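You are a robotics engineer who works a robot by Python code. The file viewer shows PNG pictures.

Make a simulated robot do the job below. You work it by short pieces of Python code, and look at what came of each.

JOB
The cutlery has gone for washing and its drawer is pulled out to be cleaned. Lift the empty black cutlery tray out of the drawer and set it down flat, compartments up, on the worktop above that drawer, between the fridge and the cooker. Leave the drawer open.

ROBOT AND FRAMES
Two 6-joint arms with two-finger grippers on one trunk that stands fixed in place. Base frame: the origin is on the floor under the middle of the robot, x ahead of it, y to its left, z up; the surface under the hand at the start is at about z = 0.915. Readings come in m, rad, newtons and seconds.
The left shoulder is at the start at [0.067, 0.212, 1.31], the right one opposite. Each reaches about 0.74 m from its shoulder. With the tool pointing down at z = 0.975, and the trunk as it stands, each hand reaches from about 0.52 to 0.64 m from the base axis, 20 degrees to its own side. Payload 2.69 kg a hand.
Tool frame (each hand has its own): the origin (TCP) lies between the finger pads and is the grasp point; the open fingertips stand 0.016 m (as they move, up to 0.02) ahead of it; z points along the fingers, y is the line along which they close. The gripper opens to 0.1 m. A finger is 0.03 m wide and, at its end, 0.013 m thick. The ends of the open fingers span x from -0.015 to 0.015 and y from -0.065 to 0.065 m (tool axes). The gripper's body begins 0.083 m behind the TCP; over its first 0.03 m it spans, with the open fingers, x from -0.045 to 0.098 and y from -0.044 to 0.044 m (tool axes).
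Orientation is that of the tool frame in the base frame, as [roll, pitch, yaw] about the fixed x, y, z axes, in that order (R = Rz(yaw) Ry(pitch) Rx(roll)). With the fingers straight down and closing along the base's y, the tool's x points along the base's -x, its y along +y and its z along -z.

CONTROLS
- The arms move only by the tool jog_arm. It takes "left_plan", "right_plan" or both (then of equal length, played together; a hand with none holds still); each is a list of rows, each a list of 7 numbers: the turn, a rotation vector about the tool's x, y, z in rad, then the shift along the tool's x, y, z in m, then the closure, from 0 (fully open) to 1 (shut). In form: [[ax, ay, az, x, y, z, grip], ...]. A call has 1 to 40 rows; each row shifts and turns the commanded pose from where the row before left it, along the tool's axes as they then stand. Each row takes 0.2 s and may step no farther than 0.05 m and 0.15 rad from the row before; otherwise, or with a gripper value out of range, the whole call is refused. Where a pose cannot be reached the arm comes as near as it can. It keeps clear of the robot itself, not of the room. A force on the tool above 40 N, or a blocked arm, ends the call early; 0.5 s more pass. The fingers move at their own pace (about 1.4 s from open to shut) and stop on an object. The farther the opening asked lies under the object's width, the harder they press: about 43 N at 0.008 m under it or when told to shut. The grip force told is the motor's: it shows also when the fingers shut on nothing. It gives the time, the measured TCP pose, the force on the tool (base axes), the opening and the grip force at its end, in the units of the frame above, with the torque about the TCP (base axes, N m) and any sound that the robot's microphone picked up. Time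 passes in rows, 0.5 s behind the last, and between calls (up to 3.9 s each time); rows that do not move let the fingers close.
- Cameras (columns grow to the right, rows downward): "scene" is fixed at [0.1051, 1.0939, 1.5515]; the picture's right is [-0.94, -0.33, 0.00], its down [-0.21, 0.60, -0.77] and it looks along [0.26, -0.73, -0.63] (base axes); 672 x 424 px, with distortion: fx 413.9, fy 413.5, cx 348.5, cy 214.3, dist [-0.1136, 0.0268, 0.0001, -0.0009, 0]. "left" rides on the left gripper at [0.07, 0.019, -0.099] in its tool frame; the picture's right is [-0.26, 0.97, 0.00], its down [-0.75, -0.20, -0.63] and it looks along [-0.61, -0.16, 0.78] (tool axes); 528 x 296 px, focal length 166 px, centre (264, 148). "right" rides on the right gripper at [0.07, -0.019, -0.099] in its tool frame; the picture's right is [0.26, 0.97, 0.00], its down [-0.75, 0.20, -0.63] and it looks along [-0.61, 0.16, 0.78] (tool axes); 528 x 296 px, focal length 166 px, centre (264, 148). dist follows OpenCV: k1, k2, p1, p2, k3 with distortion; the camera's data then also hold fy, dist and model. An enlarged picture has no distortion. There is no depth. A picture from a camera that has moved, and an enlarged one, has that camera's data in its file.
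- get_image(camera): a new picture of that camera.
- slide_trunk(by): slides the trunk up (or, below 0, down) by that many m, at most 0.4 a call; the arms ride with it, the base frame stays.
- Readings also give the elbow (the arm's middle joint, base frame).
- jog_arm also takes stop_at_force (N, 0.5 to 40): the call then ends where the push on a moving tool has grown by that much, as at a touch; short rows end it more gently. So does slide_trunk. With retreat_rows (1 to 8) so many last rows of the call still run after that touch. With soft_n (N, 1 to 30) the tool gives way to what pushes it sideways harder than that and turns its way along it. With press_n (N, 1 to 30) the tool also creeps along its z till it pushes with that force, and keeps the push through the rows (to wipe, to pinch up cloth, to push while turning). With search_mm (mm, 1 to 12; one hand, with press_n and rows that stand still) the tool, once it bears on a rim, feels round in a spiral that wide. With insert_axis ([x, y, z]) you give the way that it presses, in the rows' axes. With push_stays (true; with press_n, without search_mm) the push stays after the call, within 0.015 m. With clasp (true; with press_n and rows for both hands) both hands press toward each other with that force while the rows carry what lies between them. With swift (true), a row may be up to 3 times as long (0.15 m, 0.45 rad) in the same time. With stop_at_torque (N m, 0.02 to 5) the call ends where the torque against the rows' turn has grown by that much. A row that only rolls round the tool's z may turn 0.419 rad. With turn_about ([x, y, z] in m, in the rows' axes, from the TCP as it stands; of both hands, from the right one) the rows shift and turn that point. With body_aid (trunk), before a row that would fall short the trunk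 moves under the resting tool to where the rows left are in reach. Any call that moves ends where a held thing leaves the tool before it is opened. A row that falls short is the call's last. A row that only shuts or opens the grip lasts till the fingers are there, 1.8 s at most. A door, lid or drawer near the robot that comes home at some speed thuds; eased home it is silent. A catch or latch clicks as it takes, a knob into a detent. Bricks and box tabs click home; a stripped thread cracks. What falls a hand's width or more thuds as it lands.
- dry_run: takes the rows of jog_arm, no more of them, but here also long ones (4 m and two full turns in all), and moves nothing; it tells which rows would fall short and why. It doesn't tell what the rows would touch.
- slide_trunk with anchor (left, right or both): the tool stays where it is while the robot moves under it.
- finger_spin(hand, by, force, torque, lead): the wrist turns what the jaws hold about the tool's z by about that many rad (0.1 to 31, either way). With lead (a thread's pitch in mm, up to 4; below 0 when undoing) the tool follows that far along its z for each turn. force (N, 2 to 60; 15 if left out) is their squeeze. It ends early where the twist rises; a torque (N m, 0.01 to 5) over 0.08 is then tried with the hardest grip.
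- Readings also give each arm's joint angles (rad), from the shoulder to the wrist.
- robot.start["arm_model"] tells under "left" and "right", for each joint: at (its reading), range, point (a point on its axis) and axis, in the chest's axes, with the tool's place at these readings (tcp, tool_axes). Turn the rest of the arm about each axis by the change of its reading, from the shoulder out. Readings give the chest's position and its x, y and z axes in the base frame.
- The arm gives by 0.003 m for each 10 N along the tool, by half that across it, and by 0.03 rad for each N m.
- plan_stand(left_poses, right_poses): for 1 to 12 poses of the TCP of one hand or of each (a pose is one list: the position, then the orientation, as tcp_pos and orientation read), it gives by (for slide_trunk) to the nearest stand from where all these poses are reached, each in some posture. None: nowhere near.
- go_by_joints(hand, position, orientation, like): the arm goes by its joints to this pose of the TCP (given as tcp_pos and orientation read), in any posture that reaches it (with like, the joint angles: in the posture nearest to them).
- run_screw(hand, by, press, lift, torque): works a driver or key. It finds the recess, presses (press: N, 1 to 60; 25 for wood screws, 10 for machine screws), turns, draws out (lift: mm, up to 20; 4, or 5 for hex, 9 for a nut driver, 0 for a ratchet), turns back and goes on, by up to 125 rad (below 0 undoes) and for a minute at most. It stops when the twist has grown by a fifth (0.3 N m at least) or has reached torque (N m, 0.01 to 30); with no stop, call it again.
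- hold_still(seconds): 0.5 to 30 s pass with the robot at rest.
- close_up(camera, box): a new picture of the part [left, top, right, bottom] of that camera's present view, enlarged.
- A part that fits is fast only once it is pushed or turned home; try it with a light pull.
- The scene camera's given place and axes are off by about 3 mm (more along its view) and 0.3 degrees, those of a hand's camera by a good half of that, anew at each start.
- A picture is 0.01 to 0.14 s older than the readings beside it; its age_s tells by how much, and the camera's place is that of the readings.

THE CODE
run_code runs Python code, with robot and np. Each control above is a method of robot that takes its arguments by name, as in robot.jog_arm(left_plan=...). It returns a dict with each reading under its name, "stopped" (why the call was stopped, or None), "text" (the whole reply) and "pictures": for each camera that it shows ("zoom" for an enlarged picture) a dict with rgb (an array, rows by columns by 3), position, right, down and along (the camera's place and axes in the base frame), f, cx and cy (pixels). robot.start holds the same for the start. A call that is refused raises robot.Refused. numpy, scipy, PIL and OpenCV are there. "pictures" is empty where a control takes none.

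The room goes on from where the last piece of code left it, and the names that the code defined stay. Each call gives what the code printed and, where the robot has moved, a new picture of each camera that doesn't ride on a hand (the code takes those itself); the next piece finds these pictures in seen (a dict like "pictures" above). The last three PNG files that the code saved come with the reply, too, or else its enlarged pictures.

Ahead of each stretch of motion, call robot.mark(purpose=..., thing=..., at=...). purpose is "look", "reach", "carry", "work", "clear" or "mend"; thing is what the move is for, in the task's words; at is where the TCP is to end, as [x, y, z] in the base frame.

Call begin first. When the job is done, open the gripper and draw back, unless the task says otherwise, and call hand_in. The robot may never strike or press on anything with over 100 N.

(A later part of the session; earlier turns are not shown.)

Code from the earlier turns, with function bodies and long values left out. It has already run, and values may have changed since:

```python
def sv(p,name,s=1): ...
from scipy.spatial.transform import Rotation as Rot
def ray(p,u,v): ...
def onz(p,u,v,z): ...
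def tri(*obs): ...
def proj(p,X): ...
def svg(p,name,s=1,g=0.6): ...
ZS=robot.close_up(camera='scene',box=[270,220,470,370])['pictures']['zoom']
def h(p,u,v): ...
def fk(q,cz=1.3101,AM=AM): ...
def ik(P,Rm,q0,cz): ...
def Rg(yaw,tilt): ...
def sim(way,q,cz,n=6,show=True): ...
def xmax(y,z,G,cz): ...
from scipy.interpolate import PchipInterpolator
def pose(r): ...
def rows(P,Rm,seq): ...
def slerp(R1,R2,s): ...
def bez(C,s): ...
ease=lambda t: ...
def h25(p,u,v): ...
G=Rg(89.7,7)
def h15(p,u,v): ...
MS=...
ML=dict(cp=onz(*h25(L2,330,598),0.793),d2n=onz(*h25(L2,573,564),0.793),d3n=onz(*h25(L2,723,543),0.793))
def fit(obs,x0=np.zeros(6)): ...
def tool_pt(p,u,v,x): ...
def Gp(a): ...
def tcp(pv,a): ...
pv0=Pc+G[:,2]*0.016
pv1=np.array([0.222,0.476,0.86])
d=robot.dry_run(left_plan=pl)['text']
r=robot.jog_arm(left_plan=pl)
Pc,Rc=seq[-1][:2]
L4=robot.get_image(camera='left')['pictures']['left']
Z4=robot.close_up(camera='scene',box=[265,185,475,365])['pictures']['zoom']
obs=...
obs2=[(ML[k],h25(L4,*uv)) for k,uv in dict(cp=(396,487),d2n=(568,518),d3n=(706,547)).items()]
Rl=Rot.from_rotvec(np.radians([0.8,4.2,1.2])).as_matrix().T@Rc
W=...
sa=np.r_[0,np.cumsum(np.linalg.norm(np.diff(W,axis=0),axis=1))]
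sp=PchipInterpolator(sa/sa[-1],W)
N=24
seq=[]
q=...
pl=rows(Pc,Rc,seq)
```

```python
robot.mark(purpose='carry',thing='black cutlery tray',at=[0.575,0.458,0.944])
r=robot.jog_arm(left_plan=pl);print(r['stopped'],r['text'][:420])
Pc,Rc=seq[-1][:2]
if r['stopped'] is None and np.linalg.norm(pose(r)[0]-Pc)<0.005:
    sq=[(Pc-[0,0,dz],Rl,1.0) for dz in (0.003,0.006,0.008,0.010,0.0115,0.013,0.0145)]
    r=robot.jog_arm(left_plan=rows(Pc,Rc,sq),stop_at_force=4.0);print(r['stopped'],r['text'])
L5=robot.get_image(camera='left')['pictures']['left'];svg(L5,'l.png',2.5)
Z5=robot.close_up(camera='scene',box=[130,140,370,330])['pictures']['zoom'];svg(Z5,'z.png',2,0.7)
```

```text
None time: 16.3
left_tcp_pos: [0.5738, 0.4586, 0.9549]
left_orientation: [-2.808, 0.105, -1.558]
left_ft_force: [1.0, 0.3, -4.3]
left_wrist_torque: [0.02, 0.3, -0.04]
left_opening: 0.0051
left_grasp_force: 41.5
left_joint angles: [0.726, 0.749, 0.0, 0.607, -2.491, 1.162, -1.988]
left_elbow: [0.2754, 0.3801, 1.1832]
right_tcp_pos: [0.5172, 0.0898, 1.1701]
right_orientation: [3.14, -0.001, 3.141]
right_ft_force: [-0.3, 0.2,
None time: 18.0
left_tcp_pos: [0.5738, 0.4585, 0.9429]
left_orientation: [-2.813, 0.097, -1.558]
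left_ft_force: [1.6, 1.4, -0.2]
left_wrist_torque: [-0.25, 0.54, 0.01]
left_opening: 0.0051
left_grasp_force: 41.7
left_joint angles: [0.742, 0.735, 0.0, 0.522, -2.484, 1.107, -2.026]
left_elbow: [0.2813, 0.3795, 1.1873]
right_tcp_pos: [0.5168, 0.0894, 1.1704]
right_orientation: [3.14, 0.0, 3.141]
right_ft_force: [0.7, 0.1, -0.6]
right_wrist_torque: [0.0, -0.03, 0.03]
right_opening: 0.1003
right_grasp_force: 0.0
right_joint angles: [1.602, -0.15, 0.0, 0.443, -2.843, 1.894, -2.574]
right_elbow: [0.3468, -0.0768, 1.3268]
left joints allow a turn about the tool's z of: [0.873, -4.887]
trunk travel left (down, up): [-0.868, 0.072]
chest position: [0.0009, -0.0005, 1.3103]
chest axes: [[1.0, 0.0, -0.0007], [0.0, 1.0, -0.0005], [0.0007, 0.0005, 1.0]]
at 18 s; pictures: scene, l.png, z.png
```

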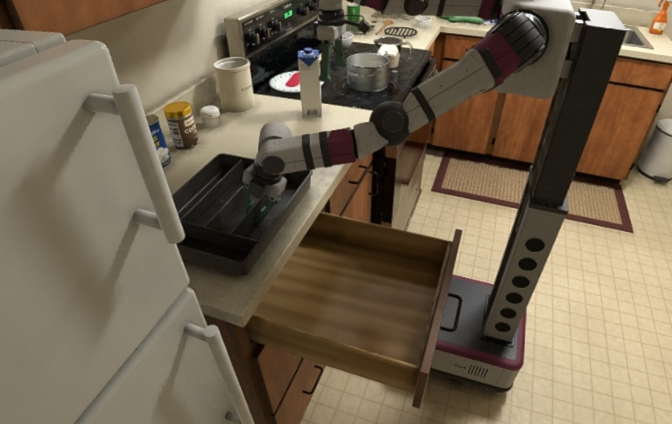

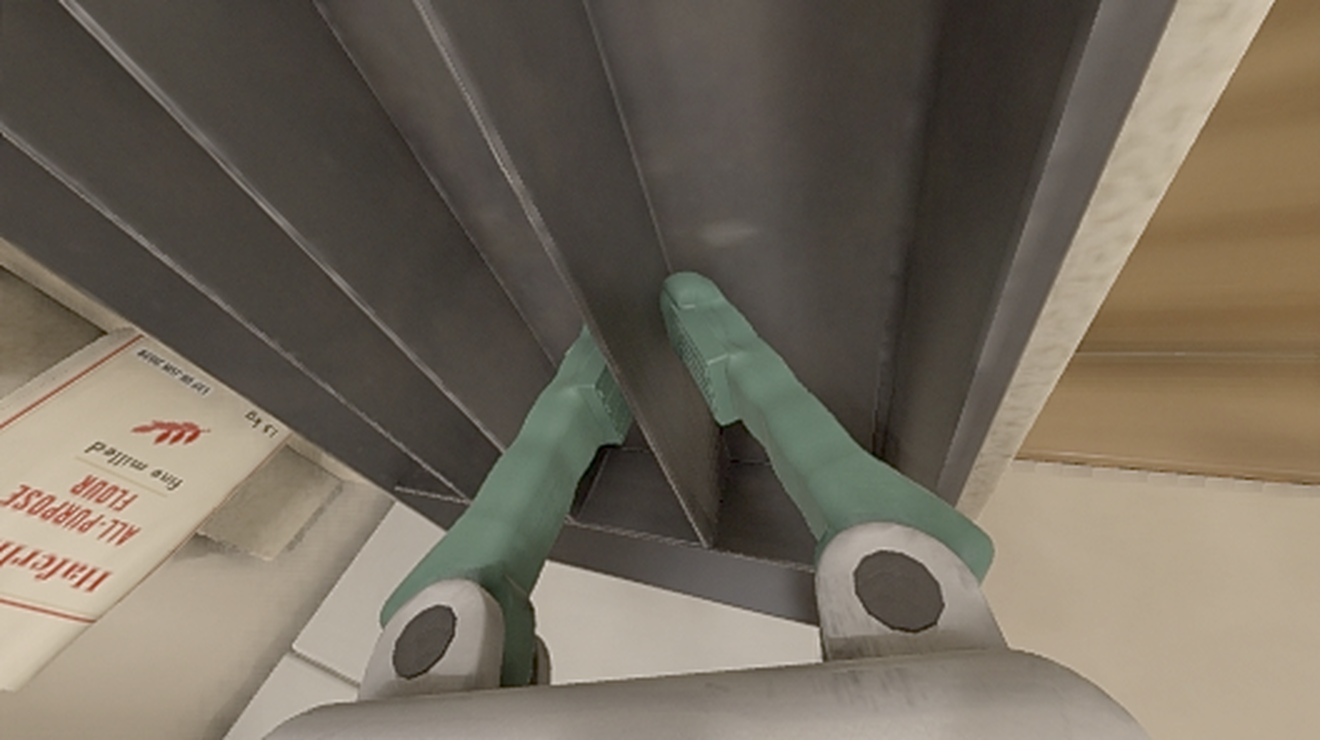

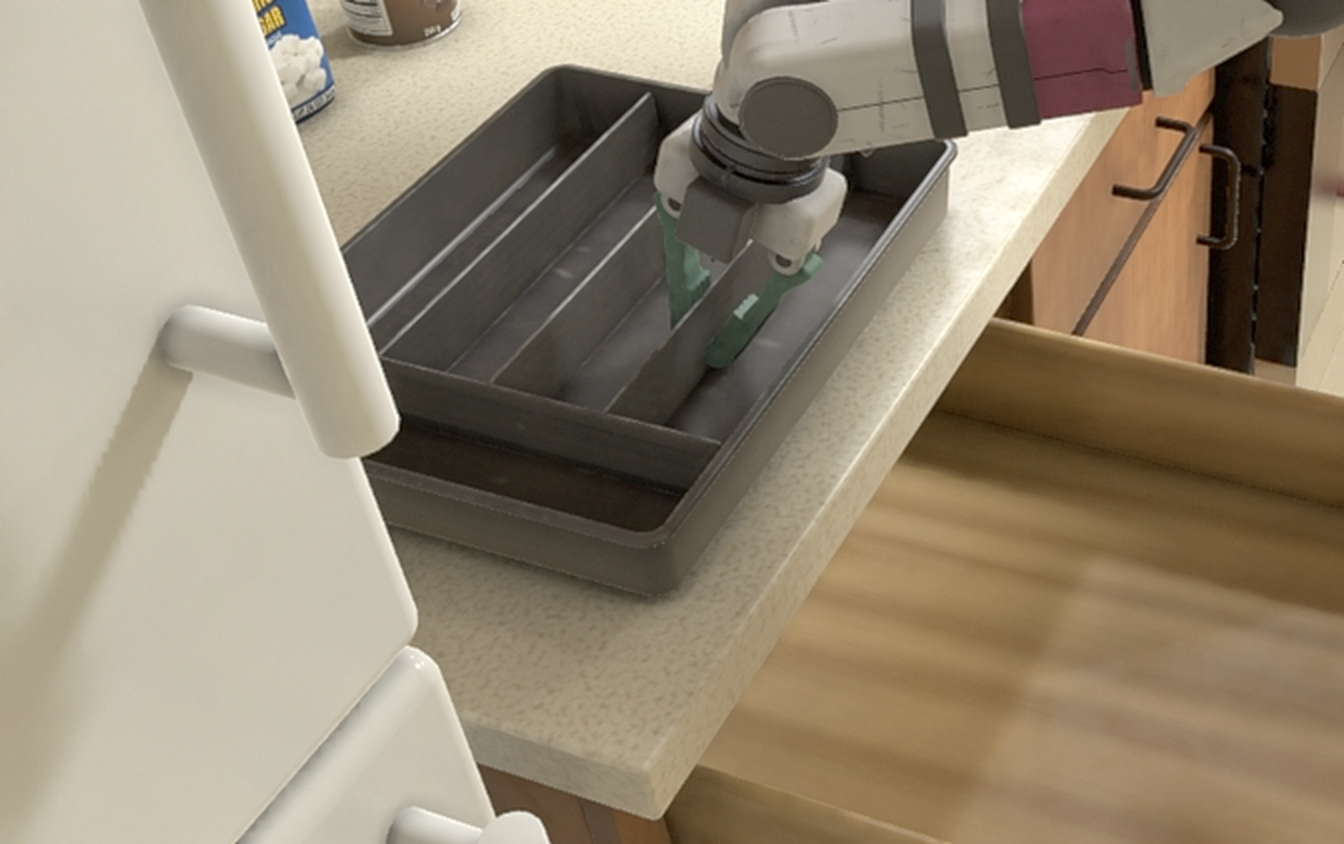

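```python
Pc=sq[-1][0]
Pend=np.array([0.49,0.44,1.08]);N=12;seq=[(Pc,Rl,0.8)]
for k in range(1,N+1):
    s=ease(k/N);P=bez([Pc,Pc+[0,0,0.09],Pc+[0,0,0.12],Pend],s)
    seq.append((P,slerp(Rl,Gp(10),max(0,(s-0.25)/0.75)),0.8 if P[2]<0.995 else 0.0))
q=np.array(r['left_joint angles'])
for P,Rk,g in seq:
    q,e=ik(P,Rk,q,1.31);print(P.round(3),q.round(2),round(e,4),g)
pl=rows(Pc,Rl,seq);d=robot.dry_run(left_plan=pl)['text'];print(d);assert 'every row' in d
robot.mark(purpose='clear',thing='black cutlery tray',at=[float(v) for v in Pend])
r=robot.jog_arm(left_plan=pl);print(r['stopped'],r['text'])
L6=robot.get_image(camera='left')['pictures']['left'];svg(L6,'l.png',2.5,0.8)
R6=robot.get_image(camera='right')['pictures']['right'];svg(R6,'r.png',2,1)
Z6=robot.close_up(camera='scene',box=[120,40,400,330])['pictures']['zoom'];svg(Z6,'z.png',2,0.8)
```

```text
[0.575 0.458 0.941] [ 0.75  0.73  0.    0.5  -2.49  1.08 -2.03] 0.0 0.8
[0.575 0.458 0.945] [ 0.74  0.73  0.    0.53 -2.49  1.1  -2.02] 0.0 0.8
[0.575 0.458 0.958] [ 0.73  0.75  0.    0.59 -2.49  1.16 -1.99] 0.0 0.8
[0.574 0.458 0.976] [ 0.73  0.77  0.    0.67 -2.48  1.23 -1.96] 0.0 0.8
[0.573 0.458 0.998] [ 0.72  0.8   0.    0.75 -2.48  1.3  -1.93] 0.0 0.0
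[0.57  0.457 1.018] [ 0.74  0.82  0.    0.8  -2.48  1.39 -1.9 ] 0.0 0.0
[0.564 0.456 1.037] [ 0.75  0.85  0.    0.86 -2.48  1.48 -1.87] 0.0 0.0
[0.554 0.454 1.051] [ 0.75  0.87  0.    0.94 -2.48  1.56 -1.84] 0.0 0.0
[0.539 0.451 1.063] [ 0.72  0.9   0.    1.03 -2.45  1.65 -1.8 ] 0.0 0.0
[0.522 0.447 1.071] [ 0.68  0.93  0.    1.13 -2.42  1.71 -1.75] 0.0 0.0
[0.506 0.443 1.076] [ 0.64  0.96  0.    1.22 -2.38  1.77 -1.71] 0.0 0.0
[0.494 0.441 1.079] [ 0.61  0.98  0.    1.28 -2.35  1.79 -1.67] 0.0 0.0
[0.49 0.44 1.08] [ 0.6   0.99  0.    1.3  -2.33  1.8  -1.66] 0.0 0.0
every row is in reach
None time: 22.2
left_tcp_pos: [0.4893, 0.4397, 1.0798]
left_orientation: [-2.97, 0.12, -1.556]
left_ft_force: [0.1, 0.0, 0.4]
left_wrist_torque: [0.02, 0.0, -0.02]
left_opening: 0.0999
left_grasp_force: 0.1
left_joint angles: [0.599, 0.99, 0.0, 1.295, -2.328, 1.806, -1.665]
left_elbow: [0.2275, 0.436, 1.2091]
right_tcp_pos: [0.5164, 0.0888, 1.1713]
right_orientation: [3.14, 0.0, 3.141]
right_ft_force: [-0.1, 0.4, 0.6]
right_wrist_torque: [0.01, 0.02, 0.0]
right_opening: 0.1003
right_grasp_force: 0.0
right_joint angles: [1.602, -0.15, 0.0, 0.445, -2.843, 1.895, -2.573]
right_elbow: [0.3468, -0.0768, 1.3268]
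left joints allow a turn about the tool's z of: [1.222, -4.538]
trunk travel left (down, up): [-0.868, 0.072]
chest position: [0.0, 0.001, 1.3105]
chest axes: [[1.0, 0.0, -0.0002], [0.0, 1.0, -0.0002], [0.0002, 0.0002, 1.0]]
at 22 s; pictures: scene, l.png, r.png, z.png
```

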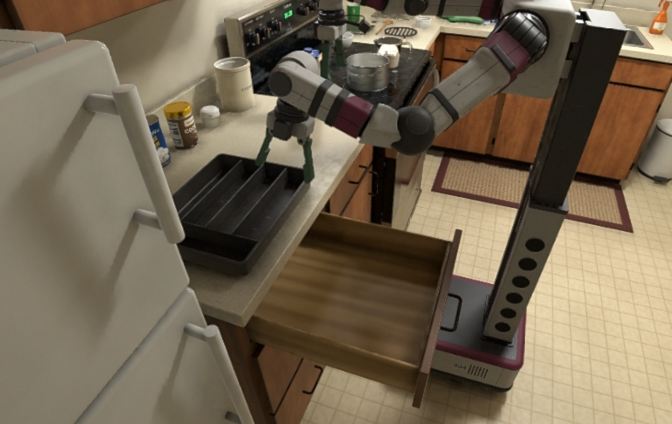

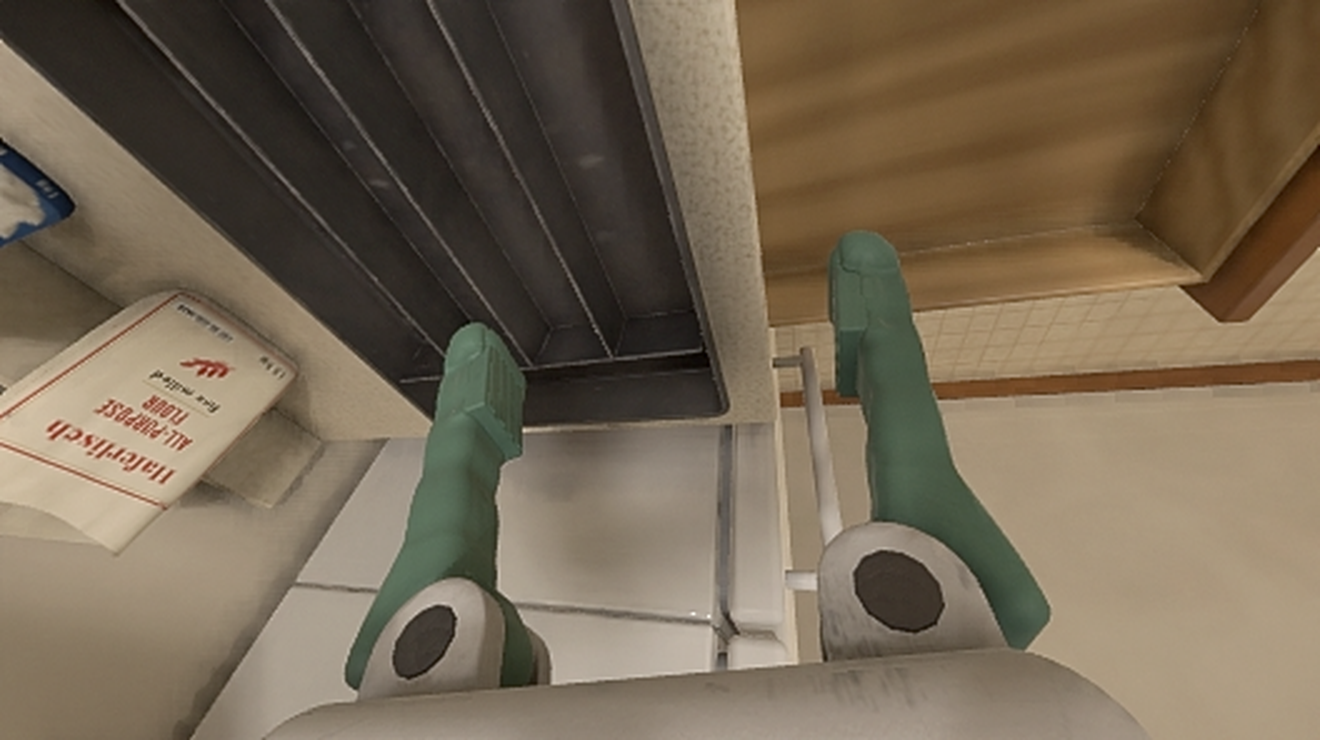

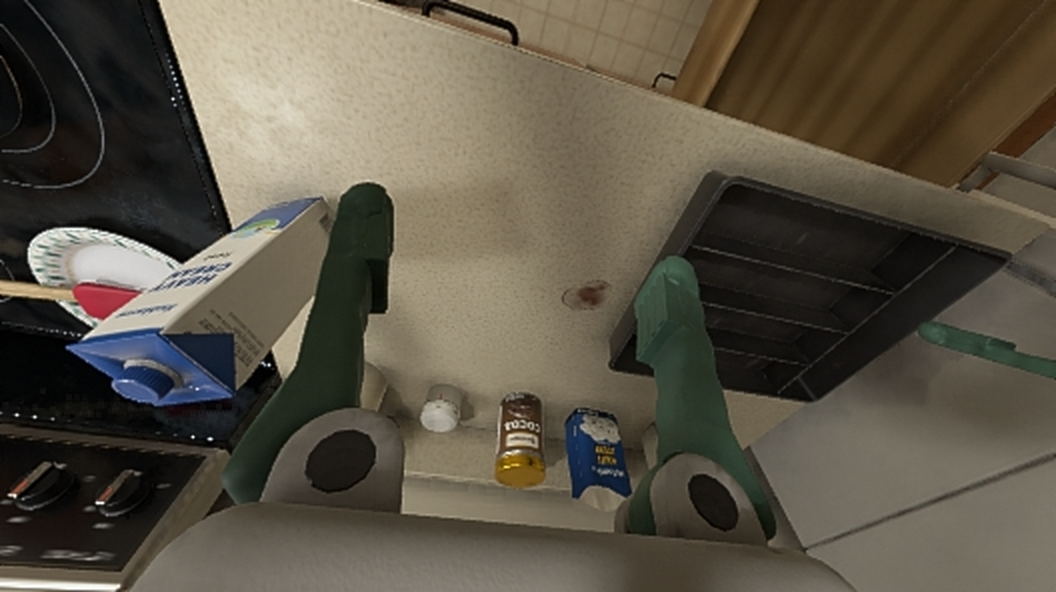

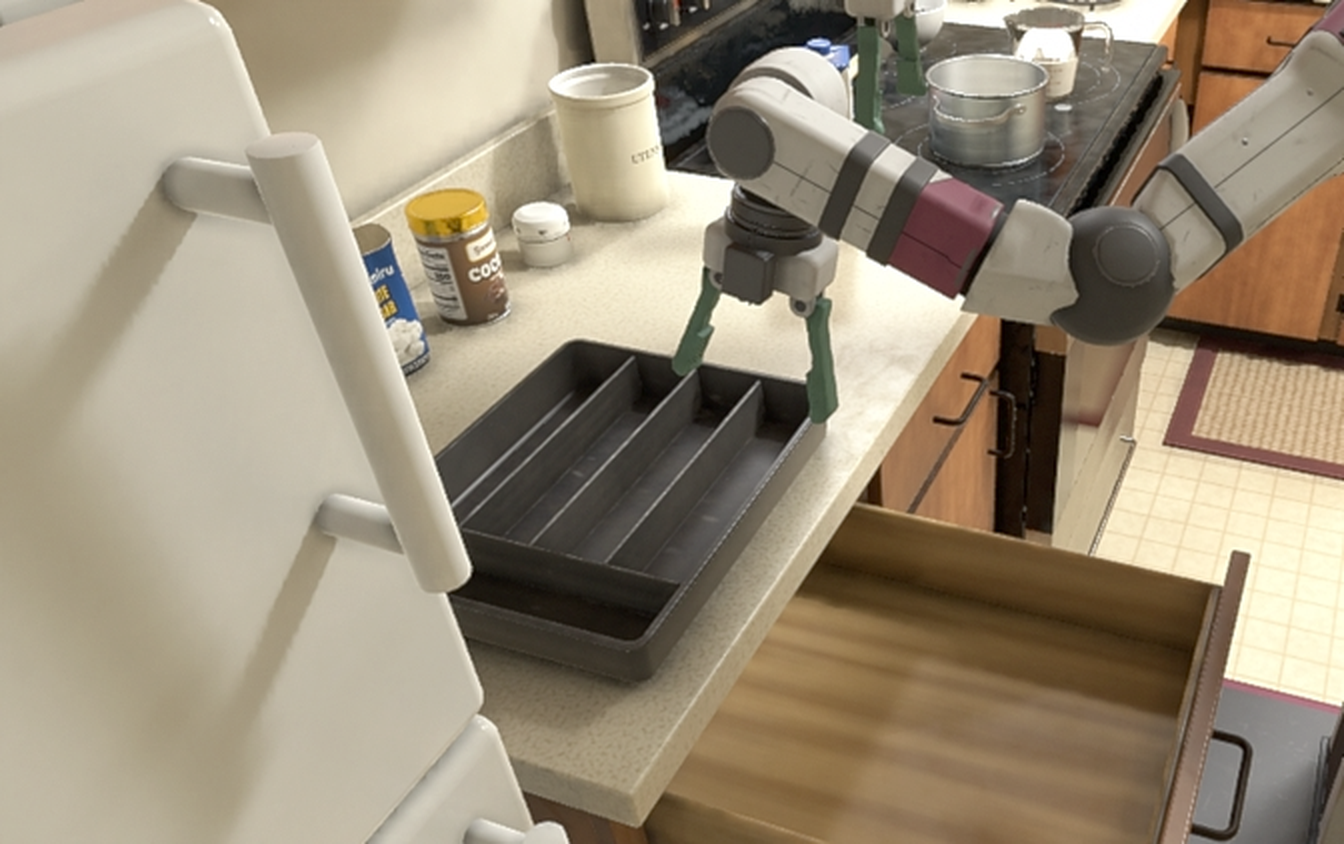

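```python
obs=[(MS[k],h(Z6,*uv)) for k,uv in dict(d1f=(633,356),d2f=(696,368),d3f=(760,381),d1n=(460,528),d2n=(532,544),d3n=(605,563),cm=(682,582)).items()]
obs+=[(ML[k],h25(L6,*uv)) for k,uv in dict(cp=(402,381),d2n=(530,367),d3n=(613,358)).items()]
fit(obs,np.array([0,0,0,0.37,0,0.17]))
print('flour foot',onz(*h25(L6,190,293),0.915),onz(*h25(L6,297,368),0.915))
print('drawer front now',onz(*h(Z6,1233,552),0.855),'before',onz(*h(ZS,1143,52),0.855))
```

```text
rot deg [-0.11  0.5   0.78] shift [ 0.3625 -0.0169  0.1664] rms 0.51
[0.145, 0.305, 0.745] [0.5097 0.2872 0.9123]
[0.145, 0.643, 0.745] [0.5051 0.6252 0.9117]
[0.415, 0.305, 0.745] [0.7797 0.2909 0.91  ]
[0.415, 0.643, 0.745] [0.7751 0.6289 0.9093]
[0.425, 0.474, 0.797] [0.7878 0.4601 0.9616]
[0.136, 0.474, 0.797] [0.4989 0.4562 0.9641]
flour foot [0.97727729 0.46556349 0.915     ] [0.96569156 0.57063068 0.915     ]
drawer front now [0.10937049 0.25990431 0.855     ] before [0.10899709 0.26016708 0.855     ]
at 22 s; pictures: none, as the robot has not moved
```

Request:
hand_in()

```text
Handed in.
```

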